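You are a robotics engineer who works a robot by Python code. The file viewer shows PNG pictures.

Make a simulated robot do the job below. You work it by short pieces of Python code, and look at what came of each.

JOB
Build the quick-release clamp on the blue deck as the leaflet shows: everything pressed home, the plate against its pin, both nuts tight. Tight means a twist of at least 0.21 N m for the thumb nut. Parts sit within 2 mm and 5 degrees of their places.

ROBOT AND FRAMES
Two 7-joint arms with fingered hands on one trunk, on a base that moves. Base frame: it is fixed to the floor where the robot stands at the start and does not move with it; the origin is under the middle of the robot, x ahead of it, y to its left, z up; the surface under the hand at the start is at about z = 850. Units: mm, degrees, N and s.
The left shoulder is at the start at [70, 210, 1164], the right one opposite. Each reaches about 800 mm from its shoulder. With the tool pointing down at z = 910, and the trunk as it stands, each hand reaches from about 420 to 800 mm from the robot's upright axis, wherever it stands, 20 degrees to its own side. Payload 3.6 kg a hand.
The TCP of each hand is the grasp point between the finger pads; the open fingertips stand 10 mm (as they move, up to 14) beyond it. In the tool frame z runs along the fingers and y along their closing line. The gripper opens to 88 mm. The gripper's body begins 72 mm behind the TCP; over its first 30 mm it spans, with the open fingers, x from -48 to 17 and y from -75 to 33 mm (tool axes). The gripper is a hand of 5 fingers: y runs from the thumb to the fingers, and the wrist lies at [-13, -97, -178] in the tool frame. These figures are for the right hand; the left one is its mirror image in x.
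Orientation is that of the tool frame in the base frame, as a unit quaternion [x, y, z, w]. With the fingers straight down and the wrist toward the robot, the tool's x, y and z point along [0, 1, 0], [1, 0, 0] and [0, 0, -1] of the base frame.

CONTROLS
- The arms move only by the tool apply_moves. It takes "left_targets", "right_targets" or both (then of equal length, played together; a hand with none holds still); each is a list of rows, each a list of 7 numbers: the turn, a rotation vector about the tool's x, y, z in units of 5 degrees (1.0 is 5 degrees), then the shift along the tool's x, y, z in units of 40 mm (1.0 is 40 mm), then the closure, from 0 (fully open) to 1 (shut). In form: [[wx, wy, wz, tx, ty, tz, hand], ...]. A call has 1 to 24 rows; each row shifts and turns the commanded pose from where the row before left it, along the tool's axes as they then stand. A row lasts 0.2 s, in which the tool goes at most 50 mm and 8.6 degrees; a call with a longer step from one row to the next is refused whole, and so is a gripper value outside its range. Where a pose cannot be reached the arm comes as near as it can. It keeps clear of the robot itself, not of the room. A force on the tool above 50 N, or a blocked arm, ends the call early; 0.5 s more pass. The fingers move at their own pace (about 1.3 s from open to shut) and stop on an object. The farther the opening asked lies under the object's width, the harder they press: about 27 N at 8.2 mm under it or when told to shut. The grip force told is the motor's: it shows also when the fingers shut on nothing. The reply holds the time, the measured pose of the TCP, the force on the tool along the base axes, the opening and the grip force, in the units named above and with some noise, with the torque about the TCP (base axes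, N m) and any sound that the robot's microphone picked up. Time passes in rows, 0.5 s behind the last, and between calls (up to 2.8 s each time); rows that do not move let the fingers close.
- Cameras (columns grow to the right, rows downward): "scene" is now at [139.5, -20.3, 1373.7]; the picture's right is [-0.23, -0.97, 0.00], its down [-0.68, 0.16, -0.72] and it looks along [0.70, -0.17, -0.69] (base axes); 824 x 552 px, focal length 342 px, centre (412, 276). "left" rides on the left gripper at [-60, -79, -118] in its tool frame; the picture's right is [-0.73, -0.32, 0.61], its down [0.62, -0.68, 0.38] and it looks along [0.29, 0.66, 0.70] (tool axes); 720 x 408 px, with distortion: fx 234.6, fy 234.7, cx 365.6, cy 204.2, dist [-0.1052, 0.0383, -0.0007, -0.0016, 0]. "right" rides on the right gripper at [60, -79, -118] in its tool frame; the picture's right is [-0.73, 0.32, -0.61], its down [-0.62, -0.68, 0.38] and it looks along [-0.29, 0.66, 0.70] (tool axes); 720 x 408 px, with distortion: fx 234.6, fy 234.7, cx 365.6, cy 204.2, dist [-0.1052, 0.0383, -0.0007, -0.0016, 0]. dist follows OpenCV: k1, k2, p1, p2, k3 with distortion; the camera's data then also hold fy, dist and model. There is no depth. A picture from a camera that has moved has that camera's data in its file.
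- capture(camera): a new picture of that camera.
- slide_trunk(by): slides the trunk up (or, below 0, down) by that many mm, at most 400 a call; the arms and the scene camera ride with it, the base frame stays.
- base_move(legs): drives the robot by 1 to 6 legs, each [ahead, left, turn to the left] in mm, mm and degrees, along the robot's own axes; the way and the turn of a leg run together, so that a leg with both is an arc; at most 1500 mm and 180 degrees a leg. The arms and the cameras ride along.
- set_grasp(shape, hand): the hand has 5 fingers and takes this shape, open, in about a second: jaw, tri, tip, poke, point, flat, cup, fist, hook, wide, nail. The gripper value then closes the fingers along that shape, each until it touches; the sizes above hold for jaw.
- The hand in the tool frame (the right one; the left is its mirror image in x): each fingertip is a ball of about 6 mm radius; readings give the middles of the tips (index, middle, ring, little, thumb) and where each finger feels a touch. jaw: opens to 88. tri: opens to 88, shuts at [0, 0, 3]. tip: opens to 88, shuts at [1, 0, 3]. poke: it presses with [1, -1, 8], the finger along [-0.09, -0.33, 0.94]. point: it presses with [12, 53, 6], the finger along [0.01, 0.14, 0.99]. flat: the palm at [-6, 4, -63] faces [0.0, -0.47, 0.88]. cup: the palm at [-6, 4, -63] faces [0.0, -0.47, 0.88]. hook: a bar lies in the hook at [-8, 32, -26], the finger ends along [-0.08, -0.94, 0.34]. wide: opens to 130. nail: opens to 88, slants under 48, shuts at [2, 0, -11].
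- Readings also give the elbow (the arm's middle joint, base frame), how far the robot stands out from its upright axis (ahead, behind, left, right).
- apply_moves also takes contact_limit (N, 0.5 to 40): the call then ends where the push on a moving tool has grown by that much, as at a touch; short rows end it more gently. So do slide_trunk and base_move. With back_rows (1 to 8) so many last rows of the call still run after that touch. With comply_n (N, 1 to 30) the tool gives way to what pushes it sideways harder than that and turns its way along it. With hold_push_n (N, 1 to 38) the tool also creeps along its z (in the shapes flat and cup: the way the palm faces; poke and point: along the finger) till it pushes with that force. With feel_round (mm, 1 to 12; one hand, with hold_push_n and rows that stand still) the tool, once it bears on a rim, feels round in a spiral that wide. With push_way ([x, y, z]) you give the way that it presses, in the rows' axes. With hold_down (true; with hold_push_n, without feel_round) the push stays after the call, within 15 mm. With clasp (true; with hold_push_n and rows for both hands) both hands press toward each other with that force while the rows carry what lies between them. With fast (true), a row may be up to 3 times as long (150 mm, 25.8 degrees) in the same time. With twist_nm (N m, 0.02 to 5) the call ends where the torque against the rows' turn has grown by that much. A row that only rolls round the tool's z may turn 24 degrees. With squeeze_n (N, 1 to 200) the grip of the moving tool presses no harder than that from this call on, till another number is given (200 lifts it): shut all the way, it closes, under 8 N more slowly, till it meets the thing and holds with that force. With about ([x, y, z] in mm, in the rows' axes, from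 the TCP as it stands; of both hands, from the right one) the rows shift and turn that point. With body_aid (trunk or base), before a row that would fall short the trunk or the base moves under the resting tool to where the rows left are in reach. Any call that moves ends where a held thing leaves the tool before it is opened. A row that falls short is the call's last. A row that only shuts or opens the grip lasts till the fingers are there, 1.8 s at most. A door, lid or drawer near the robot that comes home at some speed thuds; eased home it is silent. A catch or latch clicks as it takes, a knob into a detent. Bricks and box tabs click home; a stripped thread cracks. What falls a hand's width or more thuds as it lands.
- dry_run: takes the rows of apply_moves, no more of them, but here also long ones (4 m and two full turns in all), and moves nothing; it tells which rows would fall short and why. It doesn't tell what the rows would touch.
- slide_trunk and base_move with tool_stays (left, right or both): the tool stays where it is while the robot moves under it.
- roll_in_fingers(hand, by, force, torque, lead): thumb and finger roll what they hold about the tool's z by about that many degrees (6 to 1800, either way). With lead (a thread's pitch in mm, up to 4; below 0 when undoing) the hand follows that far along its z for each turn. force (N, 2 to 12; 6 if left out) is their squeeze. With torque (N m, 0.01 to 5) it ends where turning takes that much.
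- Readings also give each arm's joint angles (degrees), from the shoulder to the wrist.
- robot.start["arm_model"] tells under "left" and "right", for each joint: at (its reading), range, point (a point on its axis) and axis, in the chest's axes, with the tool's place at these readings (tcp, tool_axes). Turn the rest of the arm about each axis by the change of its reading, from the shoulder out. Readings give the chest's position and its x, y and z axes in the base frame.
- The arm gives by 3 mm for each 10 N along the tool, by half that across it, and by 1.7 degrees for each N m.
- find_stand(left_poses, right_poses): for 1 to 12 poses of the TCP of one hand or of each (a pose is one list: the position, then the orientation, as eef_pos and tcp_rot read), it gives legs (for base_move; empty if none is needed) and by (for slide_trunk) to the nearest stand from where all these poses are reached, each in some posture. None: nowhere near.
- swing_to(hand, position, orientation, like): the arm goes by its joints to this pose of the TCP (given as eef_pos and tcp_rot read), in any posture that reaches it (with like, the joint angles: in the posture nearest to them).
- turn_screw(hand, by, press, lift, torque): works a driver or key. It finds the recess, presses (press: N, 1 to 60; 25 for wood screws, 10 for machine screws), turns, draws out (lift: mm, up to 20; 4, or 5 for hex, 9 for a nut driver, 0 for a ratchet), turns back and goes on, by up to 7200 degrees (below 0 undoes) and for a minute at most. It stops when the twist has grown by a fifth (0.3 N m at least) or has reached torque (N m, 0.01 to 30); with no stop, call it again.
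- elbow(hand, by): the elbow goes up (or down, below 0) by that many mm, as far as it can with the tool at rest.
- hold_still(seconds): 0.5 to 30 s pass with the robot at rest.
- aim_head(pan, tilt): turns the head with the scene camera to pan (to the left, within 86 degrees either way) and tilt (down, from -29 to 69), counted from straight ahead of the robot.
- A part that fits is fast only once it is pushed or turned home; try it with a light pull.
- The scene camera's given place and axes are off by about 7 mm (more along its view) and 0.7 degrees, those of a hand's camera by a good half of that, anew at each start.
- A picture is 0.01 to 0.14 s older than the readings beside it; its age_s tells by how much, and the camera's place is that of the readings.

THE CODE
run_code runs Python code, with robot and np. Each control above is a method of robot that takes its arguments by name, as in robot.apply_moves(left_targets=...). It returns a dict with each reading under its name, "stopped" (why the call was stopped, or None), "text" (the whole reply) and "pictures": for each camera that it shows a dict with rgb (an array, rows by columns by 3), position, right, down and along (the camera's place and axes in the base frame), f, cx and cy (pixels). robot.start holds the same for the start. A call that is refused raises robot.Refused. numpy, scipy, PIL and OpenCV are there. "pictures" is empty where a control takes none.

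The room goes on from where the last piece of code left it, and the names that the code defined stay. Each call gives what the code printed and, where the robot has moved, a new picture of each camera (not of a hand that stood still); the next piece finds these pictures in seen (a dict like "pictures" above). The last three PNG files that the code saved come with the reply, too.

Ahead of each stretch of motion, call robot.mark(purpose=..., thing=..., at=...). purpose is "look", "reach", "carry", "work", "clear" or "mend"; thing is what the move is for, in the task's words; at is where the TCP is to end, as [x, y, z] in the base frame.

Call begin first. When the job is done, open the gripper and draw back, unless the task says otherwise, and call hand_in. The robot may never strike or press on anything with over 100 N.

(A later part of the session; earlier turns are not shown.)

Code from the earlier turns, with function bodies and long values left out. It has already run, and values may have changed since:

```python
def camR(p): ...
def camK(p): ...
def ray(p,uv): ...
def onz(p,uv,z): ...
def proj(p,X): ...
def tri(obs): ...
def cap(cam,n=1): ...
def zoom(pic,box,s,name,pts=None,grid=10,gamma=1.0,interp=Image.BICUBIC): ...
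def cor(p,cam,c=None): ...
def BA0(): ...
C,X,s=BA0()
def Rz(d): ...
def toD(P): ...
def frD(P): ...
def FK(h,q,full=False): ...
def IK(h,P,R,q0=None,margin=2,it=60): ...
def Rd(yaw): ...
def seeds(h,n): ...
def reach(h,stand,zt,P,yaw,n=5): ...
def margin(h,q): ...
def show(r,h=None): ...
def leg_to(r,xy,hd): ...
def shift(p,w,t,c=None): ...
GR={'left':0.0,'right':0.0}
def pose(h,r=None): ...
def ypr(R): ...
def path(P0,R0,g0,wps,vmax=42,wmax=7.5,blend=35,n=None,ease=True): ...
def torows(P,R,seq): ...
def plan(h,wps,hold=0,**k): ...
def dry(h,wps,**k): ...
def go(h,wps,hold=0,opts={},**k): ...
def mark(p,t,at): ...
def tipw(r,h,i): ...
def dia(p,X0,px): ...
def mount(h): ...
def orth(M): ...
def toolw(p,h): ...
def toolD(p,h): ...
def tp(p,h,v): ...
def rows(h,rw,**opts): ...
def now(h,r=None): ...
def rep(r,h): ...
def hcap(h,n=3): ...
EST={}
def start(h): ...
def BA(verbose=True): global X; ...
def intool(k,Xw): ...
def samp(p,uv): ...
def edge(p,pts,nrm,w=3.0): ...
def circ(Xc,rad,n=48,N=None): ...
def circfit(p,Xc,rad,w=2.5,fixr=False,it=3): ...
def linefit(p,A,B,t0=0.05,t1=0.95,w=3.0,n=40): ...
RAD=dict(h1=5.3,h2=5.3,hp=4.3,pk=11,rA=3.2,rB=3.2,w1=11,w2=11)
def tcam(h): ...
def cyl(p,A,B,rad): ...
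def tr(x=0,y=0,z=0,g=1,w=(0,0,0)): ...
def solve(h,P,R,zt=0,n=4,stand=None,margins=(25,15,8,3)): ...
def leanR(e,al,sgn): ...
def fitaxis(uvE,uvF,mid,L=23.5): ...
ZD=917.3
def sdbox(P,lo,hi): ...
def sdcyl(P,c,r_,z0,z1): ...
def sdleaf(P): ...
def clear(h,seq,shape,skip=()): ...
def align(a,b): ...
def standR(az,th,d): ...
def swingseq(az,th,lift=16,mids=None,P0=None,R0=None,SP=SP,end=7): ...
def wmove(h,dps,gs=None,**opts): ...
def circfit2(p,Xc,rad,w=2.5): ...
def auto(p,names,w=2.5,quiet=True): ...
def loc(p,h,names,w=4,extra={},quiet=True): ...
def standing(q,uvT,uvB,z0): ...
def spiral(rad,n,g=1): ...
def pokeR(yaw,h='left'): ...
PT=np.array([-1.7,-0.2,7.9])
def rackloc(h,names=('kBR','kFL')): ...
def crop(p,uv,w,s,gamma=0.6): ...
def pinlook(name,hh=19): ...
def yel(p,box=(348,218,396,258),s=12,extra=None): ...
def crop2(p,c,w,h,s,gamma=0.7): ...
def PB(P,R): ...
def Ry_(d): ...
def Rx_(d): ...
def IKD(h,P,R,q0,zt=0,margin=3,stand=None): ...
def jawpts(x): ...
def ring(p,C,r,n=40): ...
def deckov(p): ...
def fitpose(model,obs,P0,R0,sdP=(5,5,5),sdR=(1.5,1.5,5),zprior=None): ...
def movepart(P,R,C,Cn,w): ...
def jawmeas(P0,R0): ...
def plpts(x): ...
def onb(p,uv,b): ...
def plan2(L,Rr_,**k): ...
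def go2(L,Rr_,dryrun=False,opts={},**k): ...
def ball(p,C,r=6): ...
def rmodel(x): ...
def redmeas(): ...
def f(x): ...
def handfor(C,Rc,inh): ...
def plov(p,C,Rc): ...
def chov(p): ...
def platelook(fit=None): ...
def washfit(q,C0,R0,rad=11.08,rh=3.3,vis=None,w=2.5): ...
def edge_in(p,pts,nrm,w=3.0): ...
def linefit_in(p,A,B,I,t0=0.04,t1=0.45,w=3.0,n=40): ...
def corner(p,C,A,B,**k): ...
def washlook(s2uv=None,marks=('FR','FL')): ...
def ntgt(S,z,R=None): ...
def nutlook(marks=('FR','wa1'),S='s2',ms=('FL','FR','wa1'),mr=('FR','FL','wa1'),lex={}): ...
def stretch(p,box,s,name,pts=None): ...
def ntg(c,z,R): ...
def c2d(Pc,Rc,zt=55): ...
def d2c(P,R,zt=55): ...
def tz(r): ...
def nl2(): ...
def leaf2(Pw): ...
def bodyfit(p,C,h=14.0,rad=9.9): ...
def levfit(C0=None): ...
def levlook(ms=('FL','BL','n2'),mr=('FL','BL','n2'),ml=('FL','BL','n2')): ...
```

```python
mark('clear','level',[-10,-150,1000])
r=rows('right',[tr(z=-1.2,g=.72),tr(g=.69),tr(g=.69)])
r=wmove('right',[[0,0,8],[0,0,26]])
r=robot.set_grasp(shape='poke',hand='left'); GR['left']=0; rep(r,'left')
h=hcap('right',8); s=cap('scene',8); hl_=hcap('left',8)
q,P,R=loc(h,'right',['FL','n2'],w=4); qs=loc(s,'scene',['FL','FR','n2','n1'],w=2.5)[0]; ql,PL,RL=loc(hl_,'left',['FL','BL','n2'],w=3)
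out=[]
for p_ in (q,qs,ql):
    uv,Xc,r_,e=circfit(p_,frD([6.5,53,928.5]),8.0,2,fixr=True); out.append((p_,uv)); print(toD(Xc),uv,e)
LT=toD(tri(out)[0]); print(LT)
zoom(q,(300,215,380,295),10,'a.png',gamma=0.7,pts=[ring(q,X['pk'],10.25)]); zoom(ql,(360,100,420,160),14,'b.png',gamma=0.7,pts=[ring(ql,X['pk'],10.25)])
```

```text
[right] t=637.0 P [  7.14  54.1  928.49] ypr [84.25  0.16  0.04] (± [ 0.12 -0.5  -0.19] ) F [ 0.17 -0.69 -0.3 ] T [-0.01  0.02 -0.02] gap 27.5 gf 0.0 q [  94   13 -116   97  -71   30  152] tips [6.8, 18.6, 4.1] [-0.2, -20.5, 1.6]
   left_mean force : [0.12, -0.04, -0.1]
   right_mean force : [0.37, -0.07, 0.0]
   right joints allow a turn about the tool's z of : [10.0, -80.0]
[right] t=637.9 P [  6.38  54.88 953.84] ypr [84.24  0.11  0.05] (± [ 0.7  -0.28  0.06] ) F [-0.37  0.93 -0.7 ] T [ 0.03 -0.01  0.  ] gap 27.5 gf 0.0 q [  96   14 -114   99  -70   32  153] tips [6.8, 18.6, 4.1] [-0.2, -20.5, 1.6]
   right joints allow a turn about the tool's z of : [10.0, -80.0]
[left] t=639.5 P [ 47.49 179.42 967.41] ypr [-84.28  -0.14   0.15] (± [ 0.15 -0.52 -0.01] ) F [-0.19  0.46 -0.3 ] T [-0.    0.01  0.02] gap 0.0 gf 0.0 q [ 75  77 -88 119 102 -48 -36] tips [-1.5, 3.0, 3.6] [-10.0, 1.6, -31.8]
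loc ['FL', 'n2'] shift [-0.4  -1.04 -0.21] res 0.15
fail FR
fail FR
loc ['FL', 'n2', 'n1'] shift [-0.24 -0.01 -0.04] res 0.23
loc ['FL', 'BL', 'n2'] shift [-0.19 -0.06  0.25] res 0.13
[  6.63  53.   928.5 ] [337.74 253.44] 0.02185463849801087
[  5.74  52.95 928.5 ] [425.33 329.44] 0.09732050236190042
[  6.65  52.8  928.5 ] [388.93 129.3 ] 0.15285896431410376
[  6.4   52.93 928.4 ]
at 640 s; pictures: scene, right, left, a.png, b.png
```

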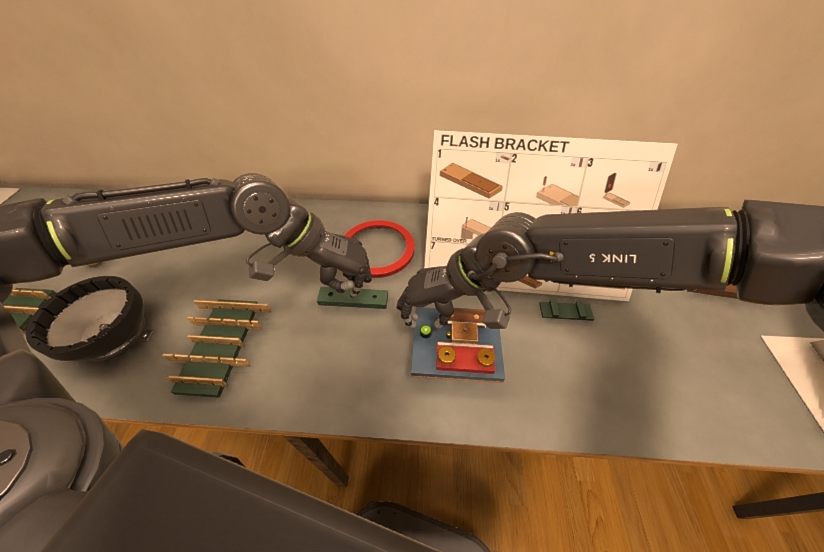

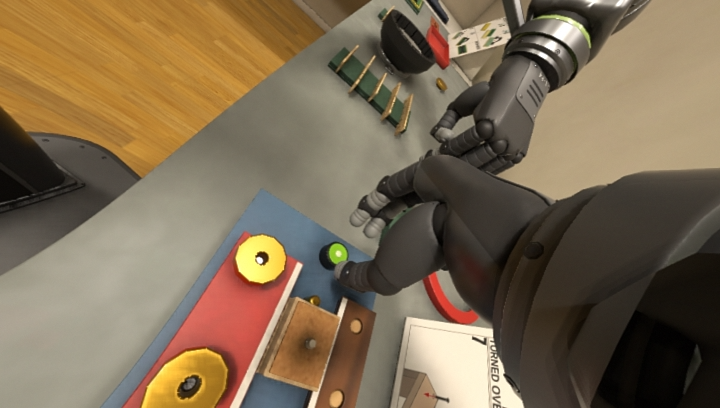

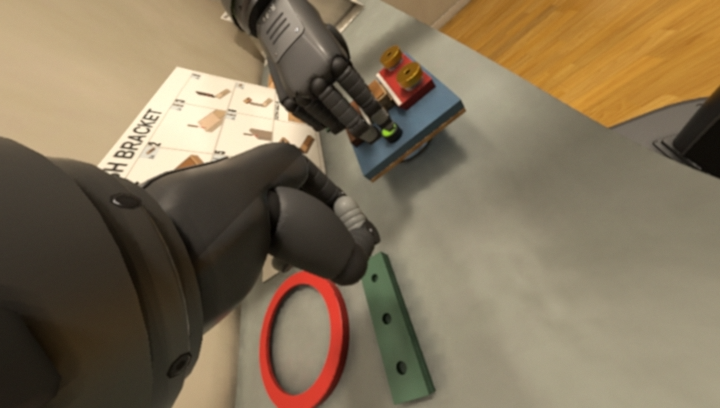

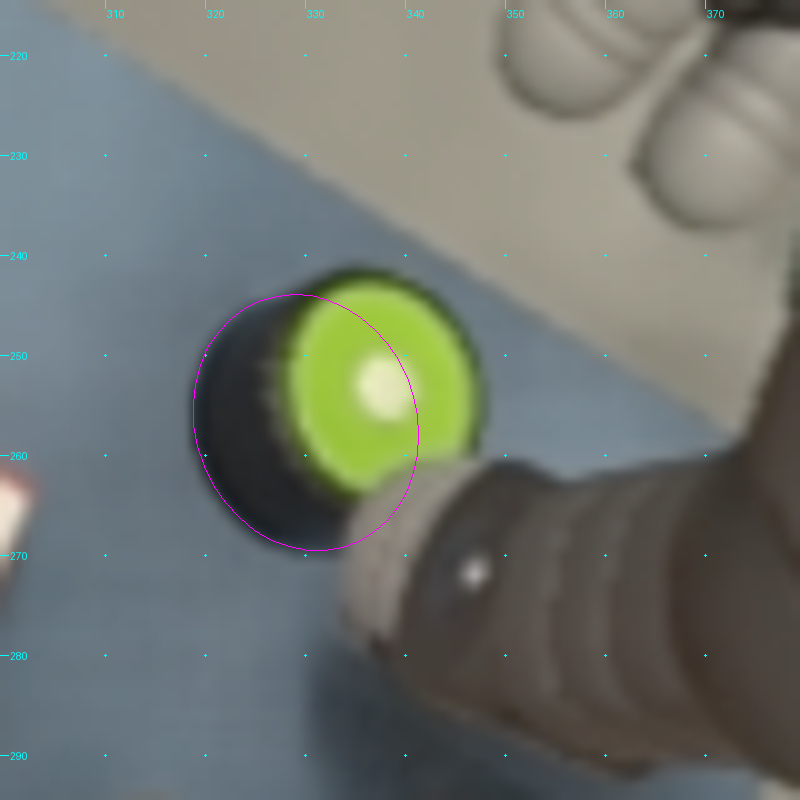

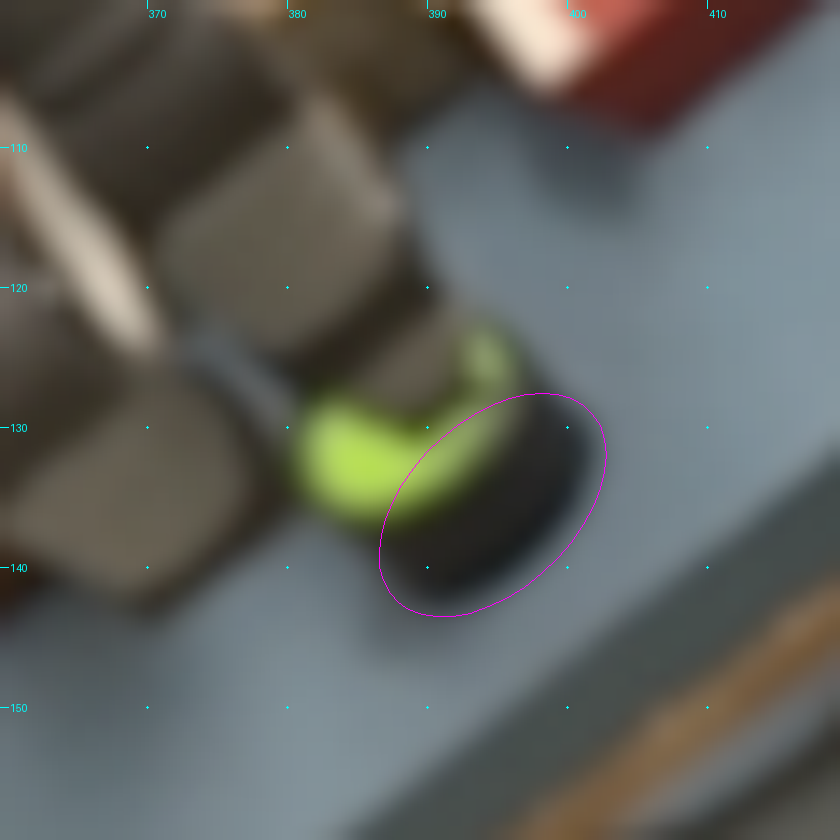

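```python
Rk=pokeR(-78); pt=np.array([6.55,53.0,931.0]); tk=pt-Rk@PT
Rr=[(np.array([5,45,985.]),Rd(84),0.6),(np.array([-10,-80,1005.]),Rd(82),0.3),(np.array([-30,-220,995.]),Rd(78),0.0)]
L=[(np.array([42,165,972.]),pokeR(-82),0),(np.array([25,115,975.]),pokeR(-80),0),(tk+[1,4,22],Rk,0),(tk,Rk,0)]
EST['left']=(PL,now('left')[1])
d,sl,sr=go2(L,Rr,dryrun=True,blend=14,vmax=36)
for a_,b_ in zip(sl,sr): print(np.round(a_[0]),np.round(b_[0]))
print(solve('left',tk,Rk,zt=55),solve('left',tk-[0,0,8],Rk,zt=55)[0],EST)
```

```text
10 every row is in reach
left fingertips at the last pose, as now bent (base frame): [[851.0, 108.0, 937.0], [866.0, 124.0, 973.0], [880.0, 126.0, 974.0], [892.0, 127.0, 977.0], [847.0, 121.0, 971.0]]
right fingertips at the last pose, as now bent (base frame): [[720.0, -111.0, 991.0], [732.0, -119.0, 992.0], [730.0, -147.0, 1041.0], [737.0, -154.0, 1047.0], [704.0, -148.0, 993.0]]
[ 47. 177. 968.] [  6.  49. 971.]
[ 45. 173. 969.] [  3.  26. 988.]
[ 44. 170. 971.] [ -1.  -7. 993.]
[ 42. 165. 972.] [ -5. -40. 999.]
[ 35. 146. 973.] [  -9.  -73. 1004.]
[ 27. 121. 974.] [ -14. -106. 1003.]
[ 20.  97. 970.] [ -18. -139. 1001.]
[ 13.  74. 964.] [ -23. -172.  998.]
[  9.  58. 950.] [ -28. -205.  996.]
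[  8.  56. 938.] [ -30. -220.  995.]
(15, array([ 66.45,  66.2 , -93.21, 123.25,  87.54, -19.81, -16.53]), np.float64(335.8261977598449)) 15 {'left': (array([ 47.28, 179.35, 967.65]), array([[ 1. ,  0.1,  0. ],
       [ 0.1, -1. , -0. ],
       [ 0. ,  0. , -1. ]]))}
at 640 s; pictures: scene
```

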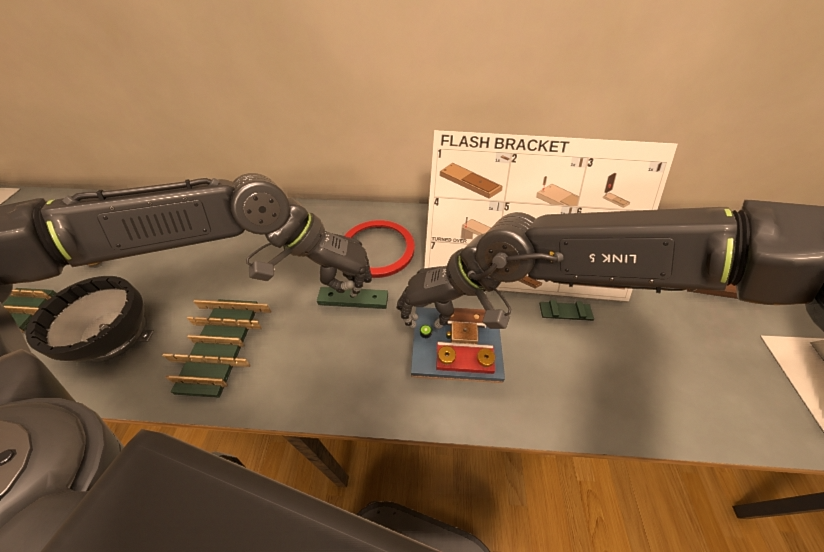

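```python
tk=tk+[0,0,1]; L[-1]=(tk,Rk,0)
mark('reach','level',tk)
r=go2(L,Rr,blend=14,vmax=36)
h=hcap('left',8); s=cap('scene',8); hr_=hcap('right',8)
q,P,R=loc(h,'left',['FL','BL','n2'],w=5); qs=loc(s,'scene',['FL','FR','n2','n1'],w=2.5)[0]; qr=loc(hr_,'right',['FL','FR','n1'],w=4)[0]
pp=P+R@PT; print('press point',pp)
for p_,n,w_,k in ((q,'a.png',45,9),(qs,'b.png',25,16),(qr,'c.png',25,16)):
    uv=np.ravel(proj(p_,frD(pp))); zoom(p_,(uv[0]-w_,uv[1]-w_,uv[0]+w_,uv[1]+w_),k,n,gamma=0.7,pts=[proj(p_,frD(pp)),ring(p_,frD([6.55,53,928.4]),8)])
```

```text
[left] t=643.0 P [  8.04  55.96 938.76] ypr [-77.51 -19.16  -5.59] (± [-1.31 -0.75  0.34] ) F [-0.15  1.45 -0.5 ] T [ 0.01 -0.02 -0.01] gap 0.0 gf 0.1 q [ 70  66 -97 124  88 -18 -16] tips [-2.1, 1.4, 2.9] [-5.4, -2.5, -35.4]
[right] t=643.0 P [ -29.58 -220.33  995.94] ypr [77.99 -0.25 -0.13] (± [-0.03 -0.86  0.56] ) F [-0.02 -0.22  0.7 ] T [ 0.02 -0.01 -0.01] gap 81.2 gf 0.1 q [  99   60 -110  109  -58   52  122] tips [7.9, 48.9, 1.7] [0.0, -49.8, 1.3]
   left joints allow a turn about the tool's z of : [0.0, 0.0]
   right joints allow a turn about the tool's z of : [30.0, -80.0]
fail BL
fail BL
loc ['FL', 'n2'] shift [-0.61 -1.32 -0.18] res 0.20
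fail FR
loc ['FL', 'FR', 'n2', 'n1'] shift [ 0.13 -0.1  -0.06] res 0.27
loc ['FL', 'FR', 'n1'] shift [-0.7   0.19 -0.17] res 0.30
press point [  5.5   51.75 931.24]
at 658 s; pictures: scene, right, left, a.png, b.png, c.png
```

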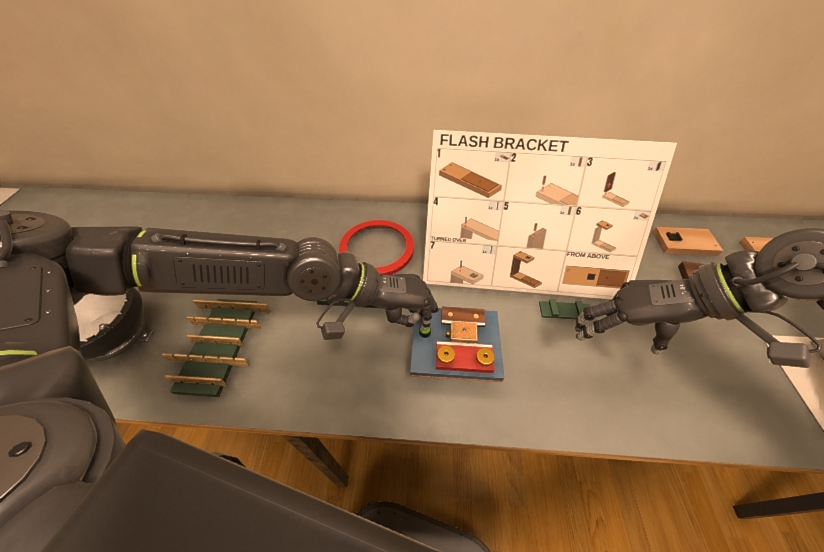

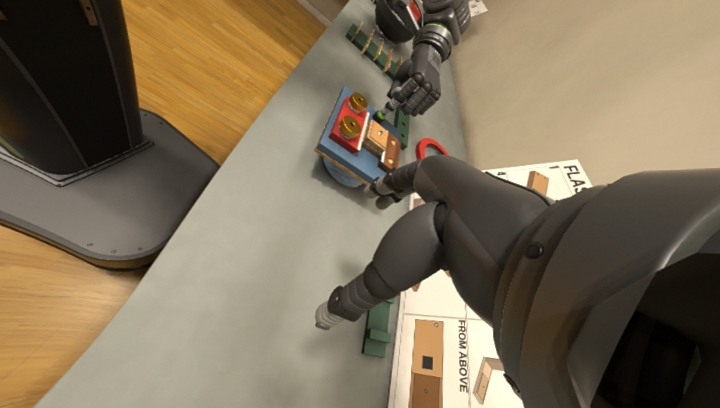

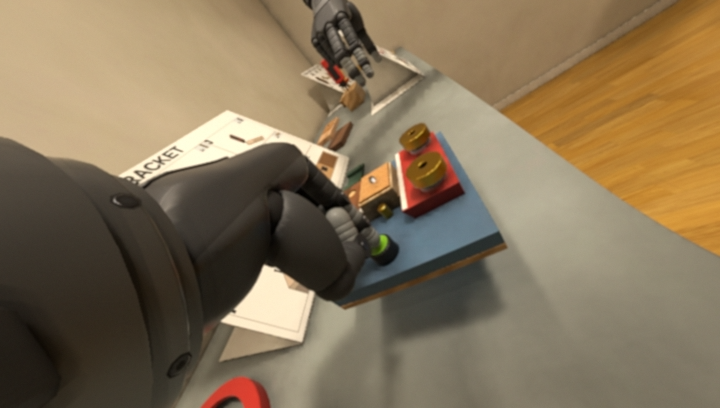

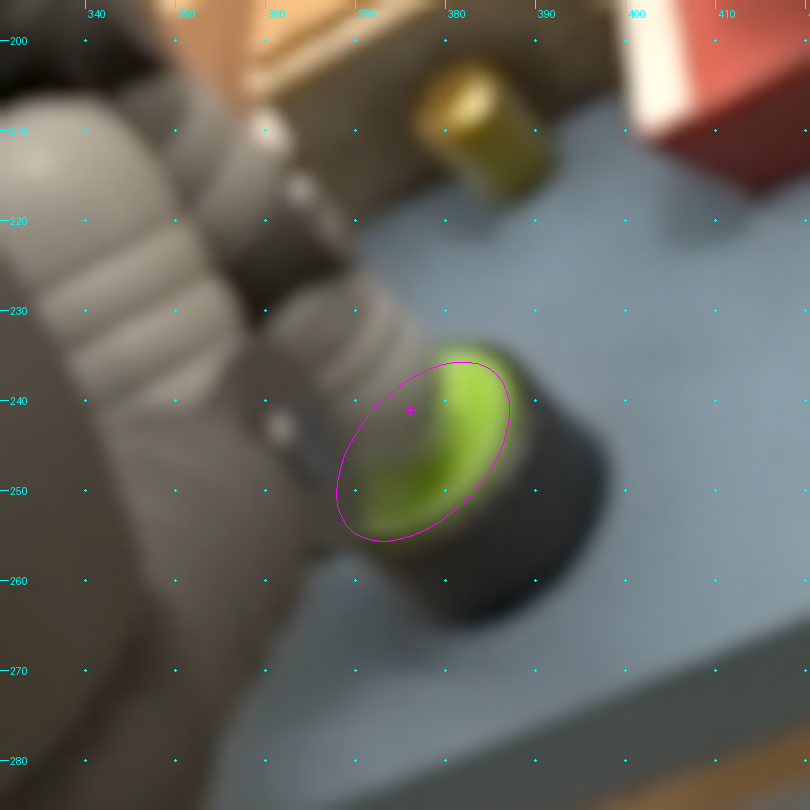

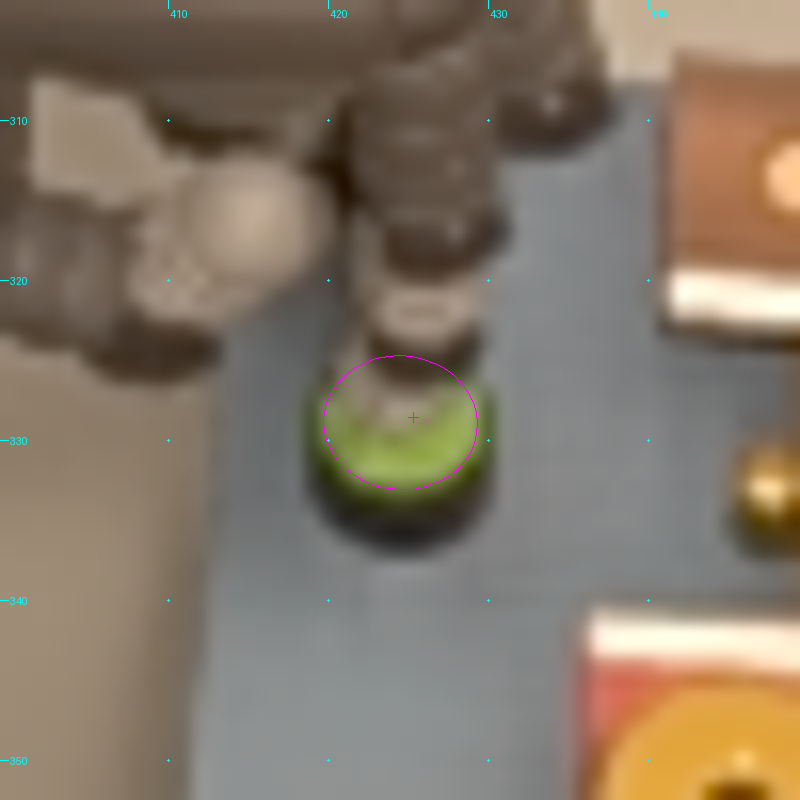

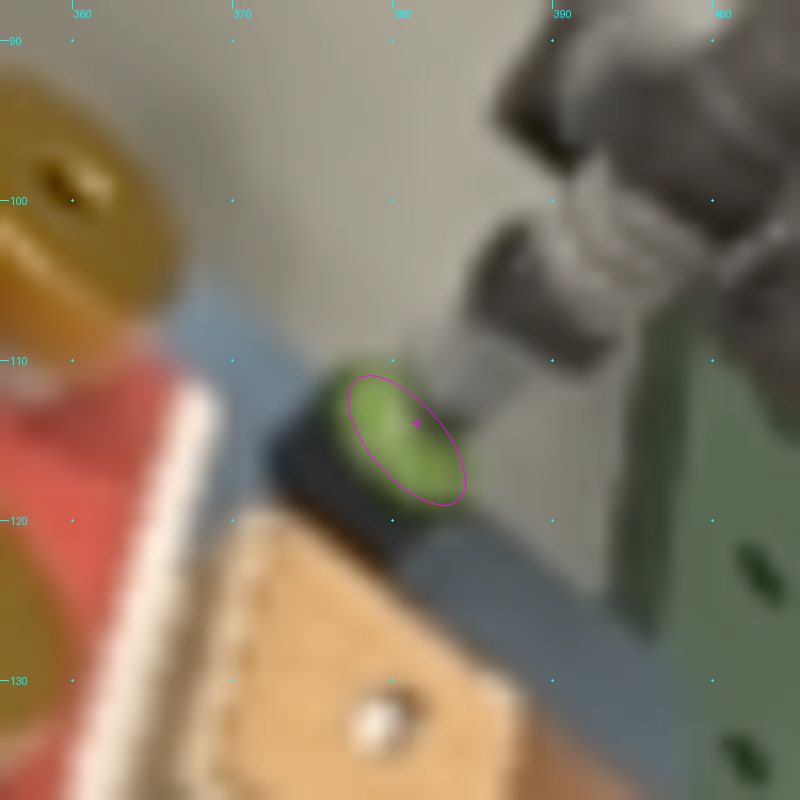

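```python
mark('work','level',tk-[0,0,8])
r=rows('left',[tr(g=0)]*10,hold_push_n=32)
print([l for l in r['text'].split('\n') if not l.startswith(('left_','right_','chest','robot','stands','trunk','head'))])
h=hcap('left',8); s=cap('scene',8); hr_=hcap('right',8)
q,P,R=loc(h,'left',['FL','n2'],w=5); qs=loc(s,'scene',['FL','FR','n2','n1'],w=2.5)[0]; qr=loc(hr_,'right',['FL','FR','n1'],w=4)[0]
pp=P+R@PT; print('press point',pp)
for p_,n,w_,k in ((q,'a.png',45,9),(qs,'b.png',25,16),(qr,'c.png',25,16)):
    uv=np.ravel(proj(p_,frD(pp))); zoom(p_,(uv[0]-w_,uv[1]-w_,uv[0]+w_,uv[1]+w_),k,n,gamma=0.7,pts=[proj(p_,frD(pp)),ring(p_,frD([6.55,53,928.4]),8)])
```

```text
[left] t=661.8 P [  8.36  53.64 934.3 ] ypr [-77.57 -20.2   -5.03] (± [ 0.04 -0.45  0.6 ] ) F [ 1.93  0.02 32.1 ] T [-0.13  0.03  0.  ] gap 0.0 gf 0.0 q [ 68  66 -97 122  88 -17 -19] tips [-1.7, -0.8, 2.1] [-5.4, -2.5, -35.4]
   left_mean force : [1.79, 1.59, 25.63]
   left_touch : [[-2.0, 1.3, 8.1], None, None, None, None]
   right_mean force : [0.14, 0.05, -0.12]
   left joints allow a turn about the tool's z of : [0.0, 0.0]
   heard : snap
['time_s: 661.8', "left joints allow a turn about the tool's z of: [0.0, 0.0]", 'heard: snap']
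loc ['FL', 'n2'] shift [-0.01 -1.27 -0.12] res 0.20
loc ['FL', 'FR', 'n2', 'n1'] shift [ 0.04 -0.1   0.01] res 0.24
loc ['FL', 'FR', 'n1'] shift [-0.99  0.89  0.22] res 0.22
press point [  6.6   49.02 927.05]
at 677 s; pictures: scene, left, a.png, b.png, c.png
```

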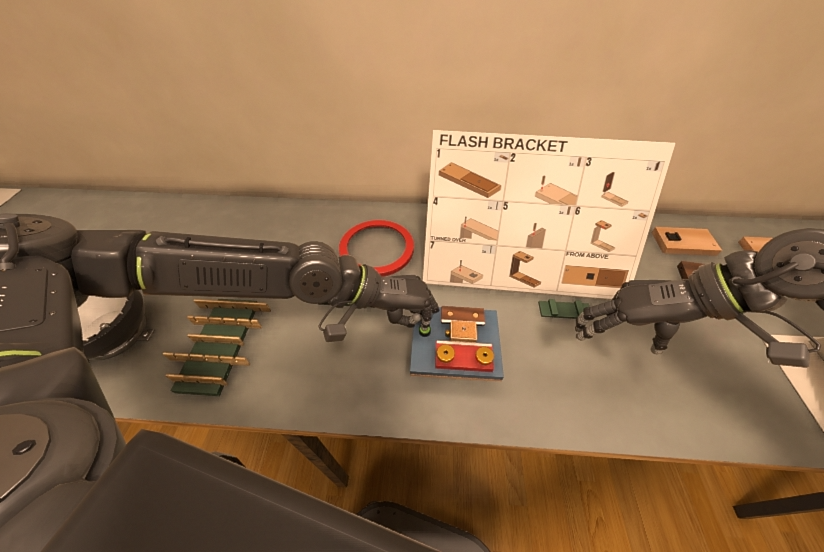

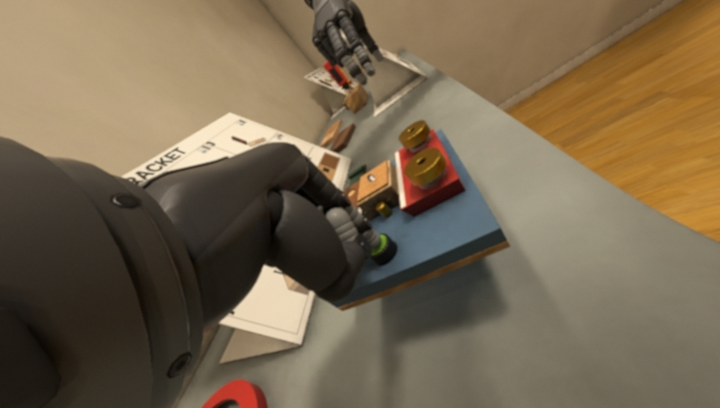

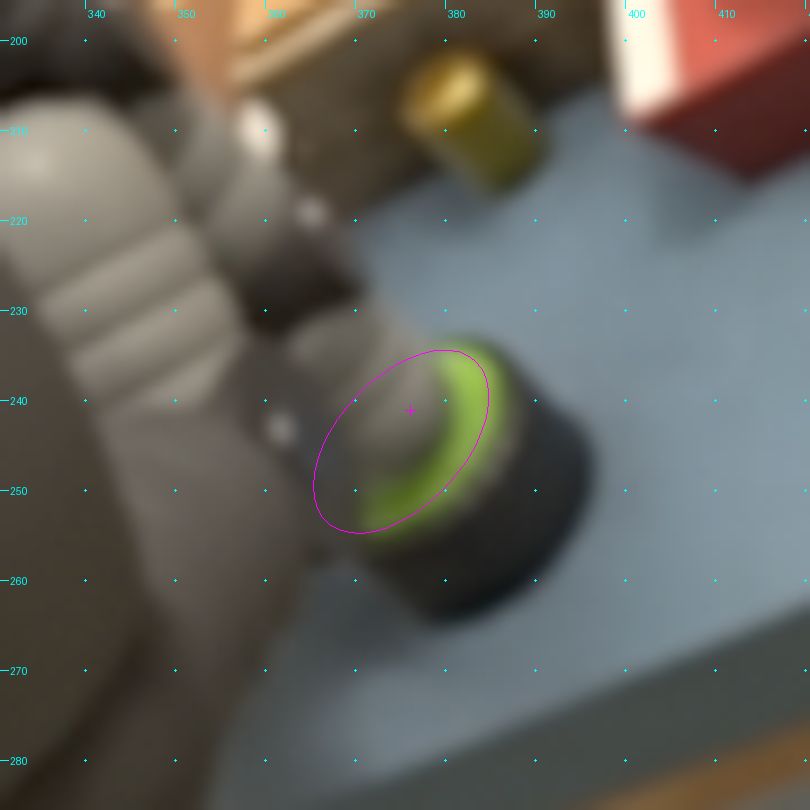

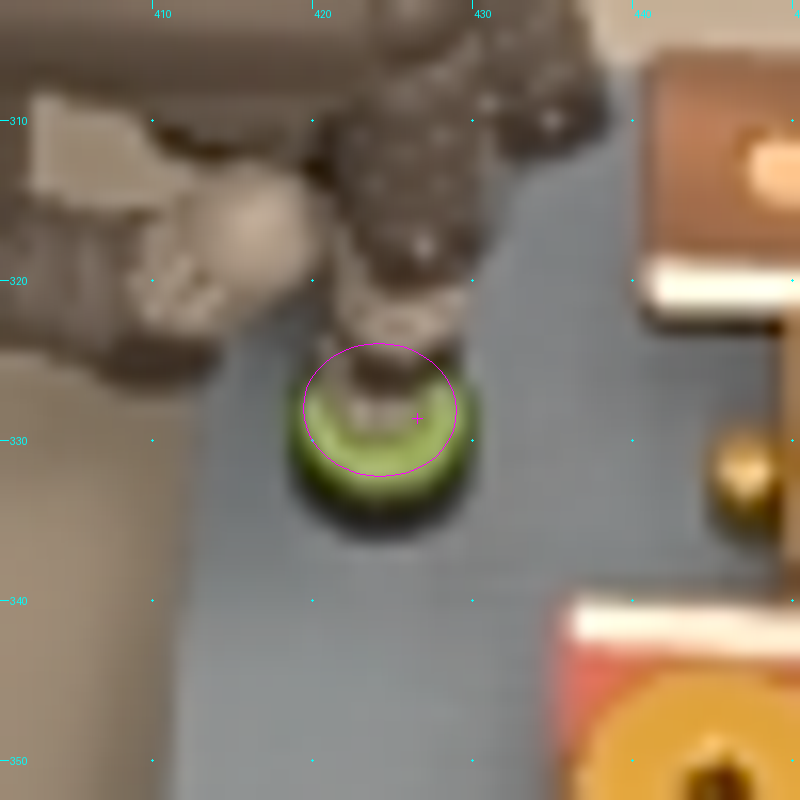

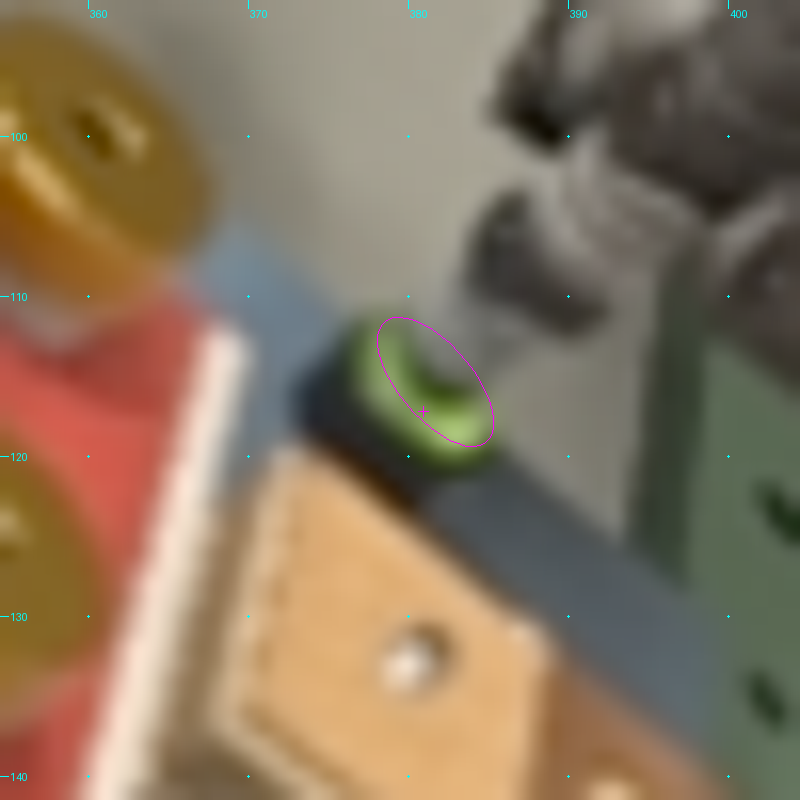

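```python
mark('clear','level',[30,185,985])
r=wmove('left',[[0,0,7],[0,0,16],[0,2,34]])
h=hcap('left',12); s=cap('scene',12); hr_=hcap('right',12)
q,P,R=loc(h,'left',['FL','BL','n2'],w=5); qs=loc(s,'scene',['FL','FR','n2','n1'],w=2.5)[0]; qr=loc(hr_,'right',['FL','FR','n1'],w=4)[0]
out=[]
for p_ in (q,qs,qr):
    uv,Xc,r_,e=circfit(p_,frD([6.5,53,927.4]),8.0,2,fixr=True); out.append((p_,uv)); print(toD(Xc),uv,e)
print('level top',toD(tri(out)[0]))
uv=np.ravel(proj(q,frD([-10,5,928]))); zoom(q,(uv[0]-60,uv[1]-65,uv[0]+70,uv[1]+55),9,'a.png',gamma=0.65)
zoom(qs,(405,295,515,390),10,'c.png',gamma=0.8)
```

```text
[left] t=680.2 P [  7.78  56.88 955.71] ypr [-77.31 -19.42  -5.35] (± [-0.43 -0.55  0.49] ) F [0.56 0.22 0.8 ] T [-0.03 -0.   -0.02] gap 0.0 gf 0.0 q [ 70  67 -95 125  87 -20 -15] tips [-1.8, 0.9, 2.4] [-5.4, -2.5, -35.4]
   left joints allow a turn about the tool's z of : [0.0, 0.0]
fail BL
fail BL
loc ['FL', 'n2'] shift [-0.19 -0.96 -0.66] res 0.26
fail FR
loc ['FL', 'FR', 'n2', 'n1'] shift [ 0.17 -0.12 -0.05] res 0.27
loc ['FL', 'FR', 'n1'] shift [-0.59  0.06 -0.59] res 0.32
[  6.84  52.34 927.4 ] [391.31 256.72] 0.09733988250353981
[  6.5   52.62 927.4 ] [424.77 329.26] 0.09738564650473155
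[  5.84  52.64 927.4 ] [380.51 115.21] 0.09209024553009061
level top [  6.27  52.67 927.6 ]
at 702 s; pictures: scene, left, a.png, c.png
```

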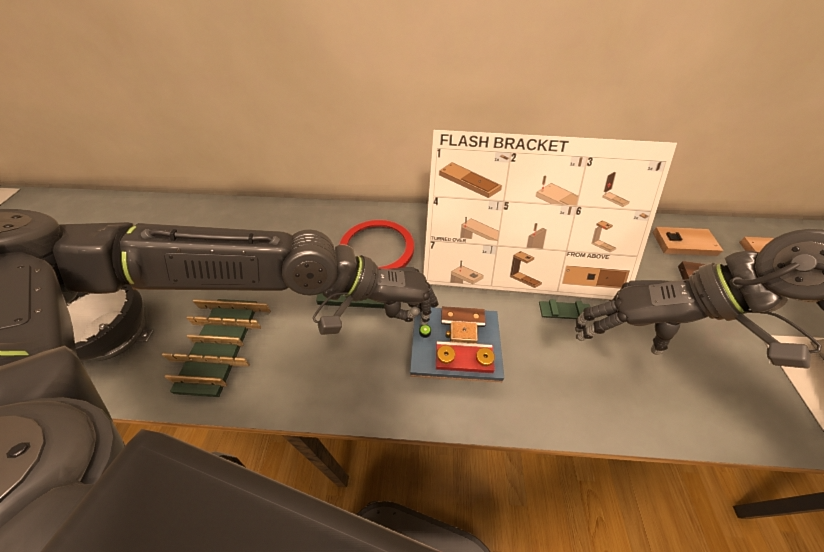

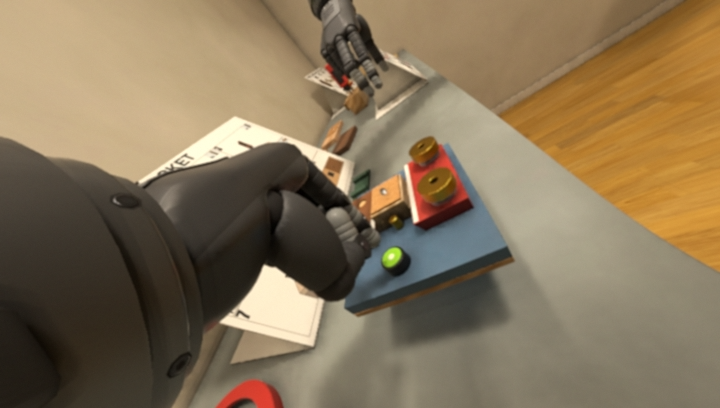

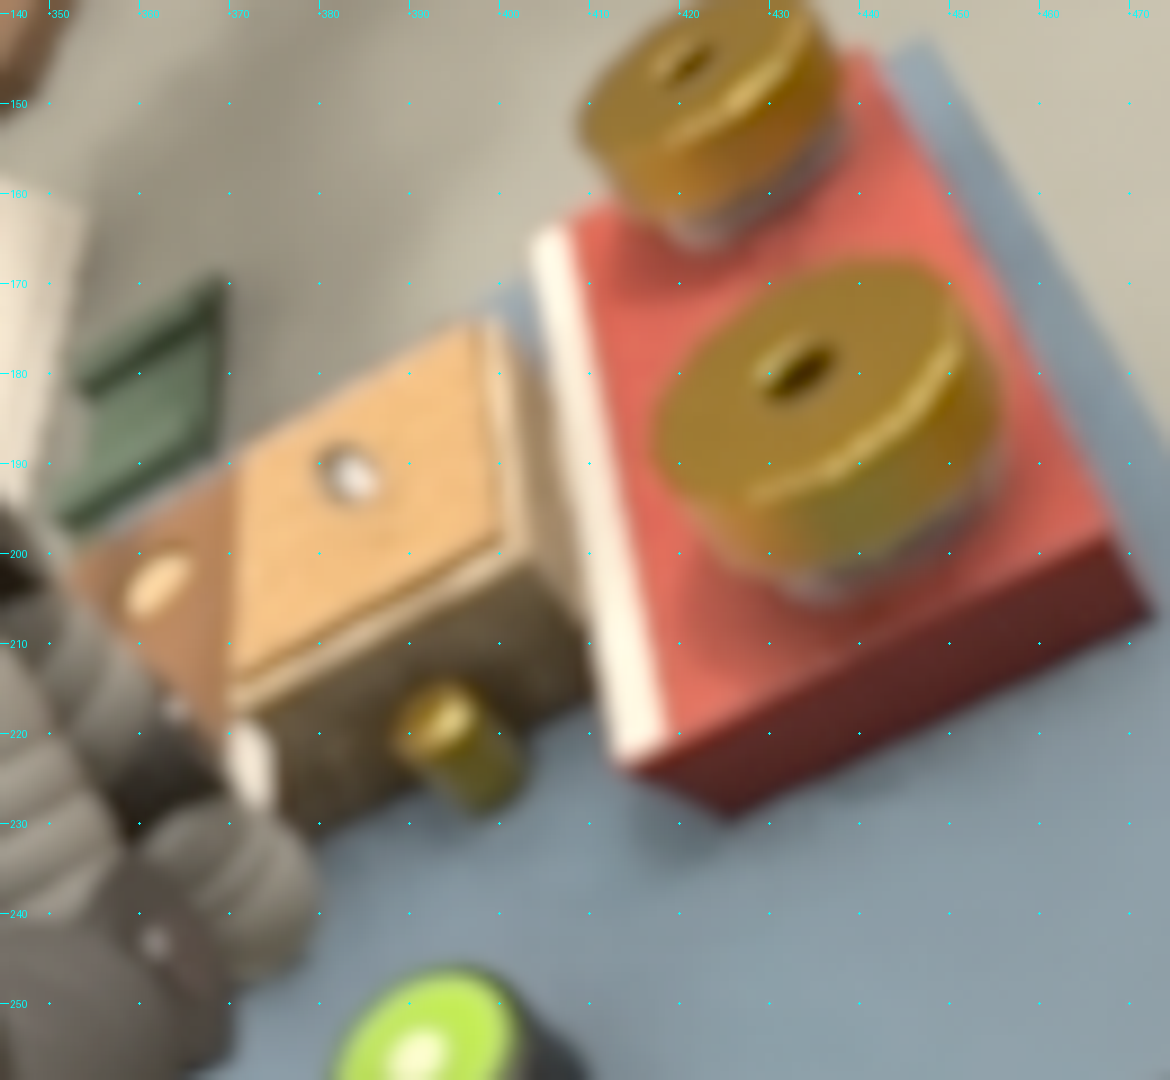

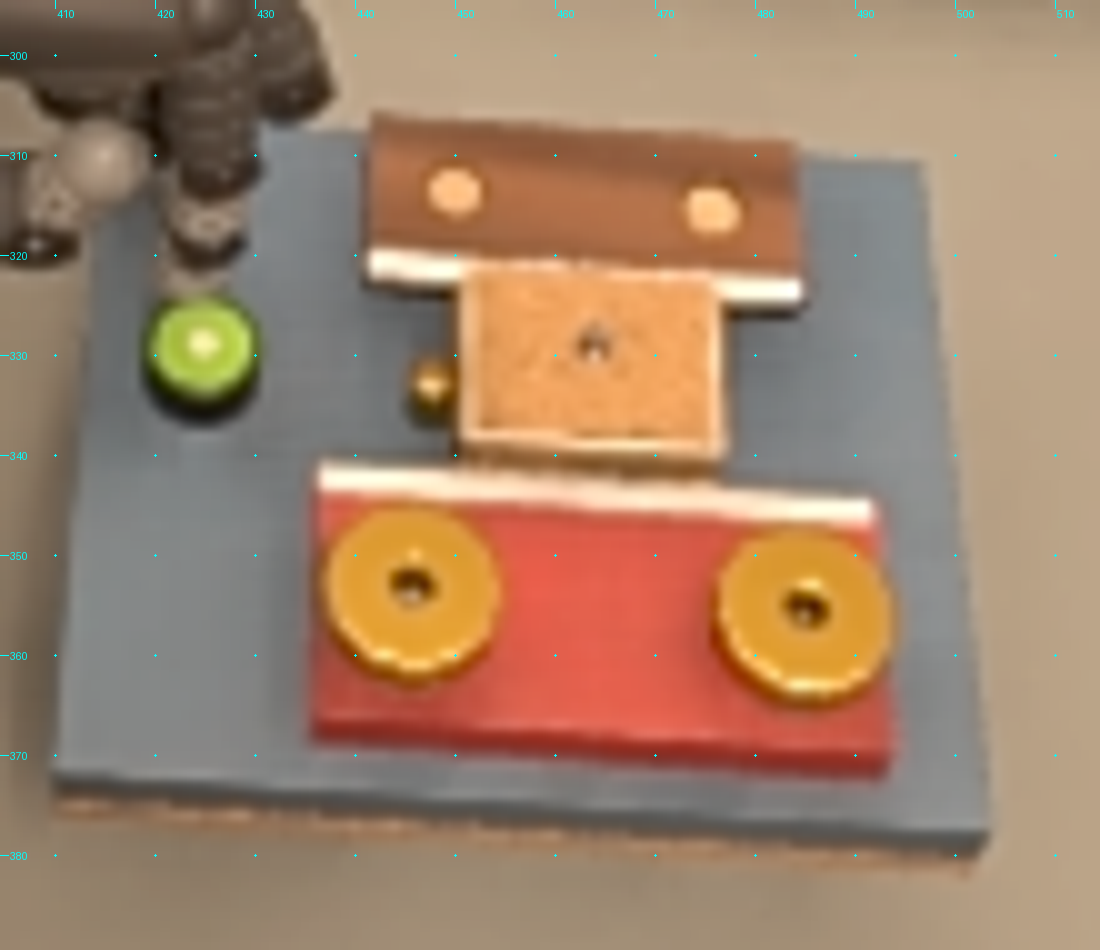

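```python
def edgeb(p,z,a_s,b0,w=2.5):
    pts=proj(p,np.array([frD([a_,b0,z]) for a_ in a_s])); p2=proj(p,np.array([frD([a_,b0+1,z]) for a_ in a_s]))
    tg=pts[-1]-pts[0]; n_=np.array([tg[1],-tg[0]])/np.linalg.norm(tg); k=((p2-pts)@n_)
    s_,g_=edge(p,pts,np.tile(n_,(len(pts),1)),w); return np.round(b0+s_/k,2)
print('plate foot, left cam',edgeb(q,ZD+0.1,[-12,-10,-8,-6,12,14,16,18],10))
print('plate foot, earlier left view',edgeb(hist_n1[0],ZD+0.1,[-12,-10,-8,-6,12,14,16,18],10))
print('plate top edge, scene',edgeb(qs,936.5,[-11,-9,-7,12,14,16],10,1.5))
print('pin hole',toD(X['hp']),RAD.get('hp'))
for nm,c in (('n1',[-42.4,-41.9,944.5]),('n2',[-42.9,18.2,944.5])):
    out=[]
    for p_ in (q,qs,qr):
        uv,Xc,r_,e=circfit(p_,frD(c),13.8,2,fixr=True); out.append((p_,uv))
    print(nm,toD(tri(out)[0]))
zoom(q,(375,200,420,240),22,'a.png',gamma=0.55,pts=cyl(q,frD([2.8,14,ZD]),frD([2.8,14,927.3]),4)+[proj(q,np.array([frD([-16,10,ZD]),frD([22,10,ZD])]))])
```

```text
plate foot, left cam [7.34 7.46 8.93 9.19 9.44 9.16 9.44 9.72]
plate foot, earlier left view [10.18 10.67 10.61 10.49  9.82 11.32 11.37 11.49]
plate top edge, scene [10.32 10.64 10.64 10.66 10.83 10.66]
pin hole [  2.82  14.02 917.65] 4.2
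n1 [-42.22 -41.37 945.06]
n2 [-43.05  18.22 945.09]
at 702 s; pictures: a.png
```

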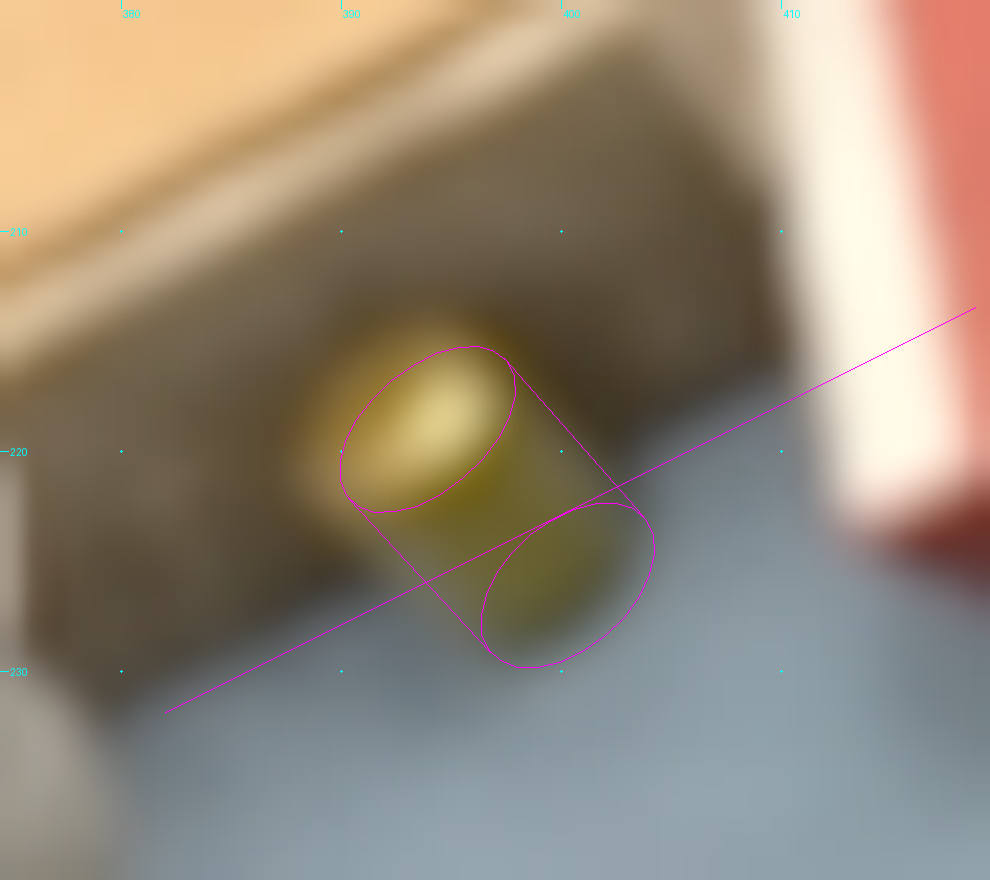

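```python
wp=[(np.array([10,90,990.]),pokeR(-78),0),(np.array([15,215,1005.]),Rd(-78),0)]
d=dry('left',wp,blend=15)
if 'every row is in reach' in d['text']:
    mark('clear','level',[15,215,1005])
    r=go('left',wp,blend=15)
    r=robot.set_grasp(shape='jaw',hand='left'); rep(r,'both')
s=cap('scene',8); qs=loc(s,'scene',['FL','FR','BL','n2','n1'],w=2.5)[0]
zoom(qs,(405,295,515,390),10,'c.png',gamma=0.8,grid=0)
h=hcap('left',8); q=cor(h,'left'); uv=np.ravel(proj(q,frD([0,10,925]))); zoom(q,(uv[0]-75,uv[1]-70,uv[0]+75,uv[1]+70),7,'a.png',gamma=0.7,grid=0)
```

```text
6 rows
every row is in reach
left fingertips at the last pose, as now bent (base frame): [[917.0, 257.0, 1003.0], [926.0, 258.0, 1044.0], [941.0, 259.0, 1051.0], [951.0, 258.0, 1057.0], [914.0, 259.0, 1040.0]]
[left] t=707.0 P [  14.13  214.21 1004.19] ypr [-77.95   0.08  -0.14] (± [-0.31 -0.51  0.31] ) F [-0.39 -0.91 -0.9 ] T [ 0.01 -0.01  0.04] gap 0.0 gf 0.0 q [ 77  89 -86 129 103 -50 -31] tips [-1.8, 0.9, 2.4] [-5.4, -2.5, -35.4]
   left joints allow a turn about the tool's z of : [100.0, -40.0]
[left] t=708.8 P [  14.06  214.22 1004.24] ypr [-77.96   0.15  -0.18] (± [-0.4  -0.38  0.36] ) F [ 0.13  0.48 -0.2 ] T [-0.03  0.03 -0.01] gap 79.5 gf 0.1 q [ 77  89 -85 129 102 -50 -30] tips [-3.2, 44.3, 4.5] [0.6, -47.7, 2.3]
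[right] t=708.8 P [ -30.23 -220.31  995.86] ypr [77.97 -0.31 -0.12] (± [ 0.44 -0.41 -0.46] ) F [0.22 1.06 1.1 ] T [ 0.02 -0.03  0.  ] gap 81.2 gf 0.1 q [  99   60 -110  109  -58   52  122] tips [7.9, 48.9, 1.7] [0.0, -49.8, 1.3]
fail FR
fail FR
loc ['FL', 'BL', 'n2', 'n1'] shift [ 0.01 -0.13  0.05] res 0.20
at 720 s; pictures: scene, left, c.png, a.png
```

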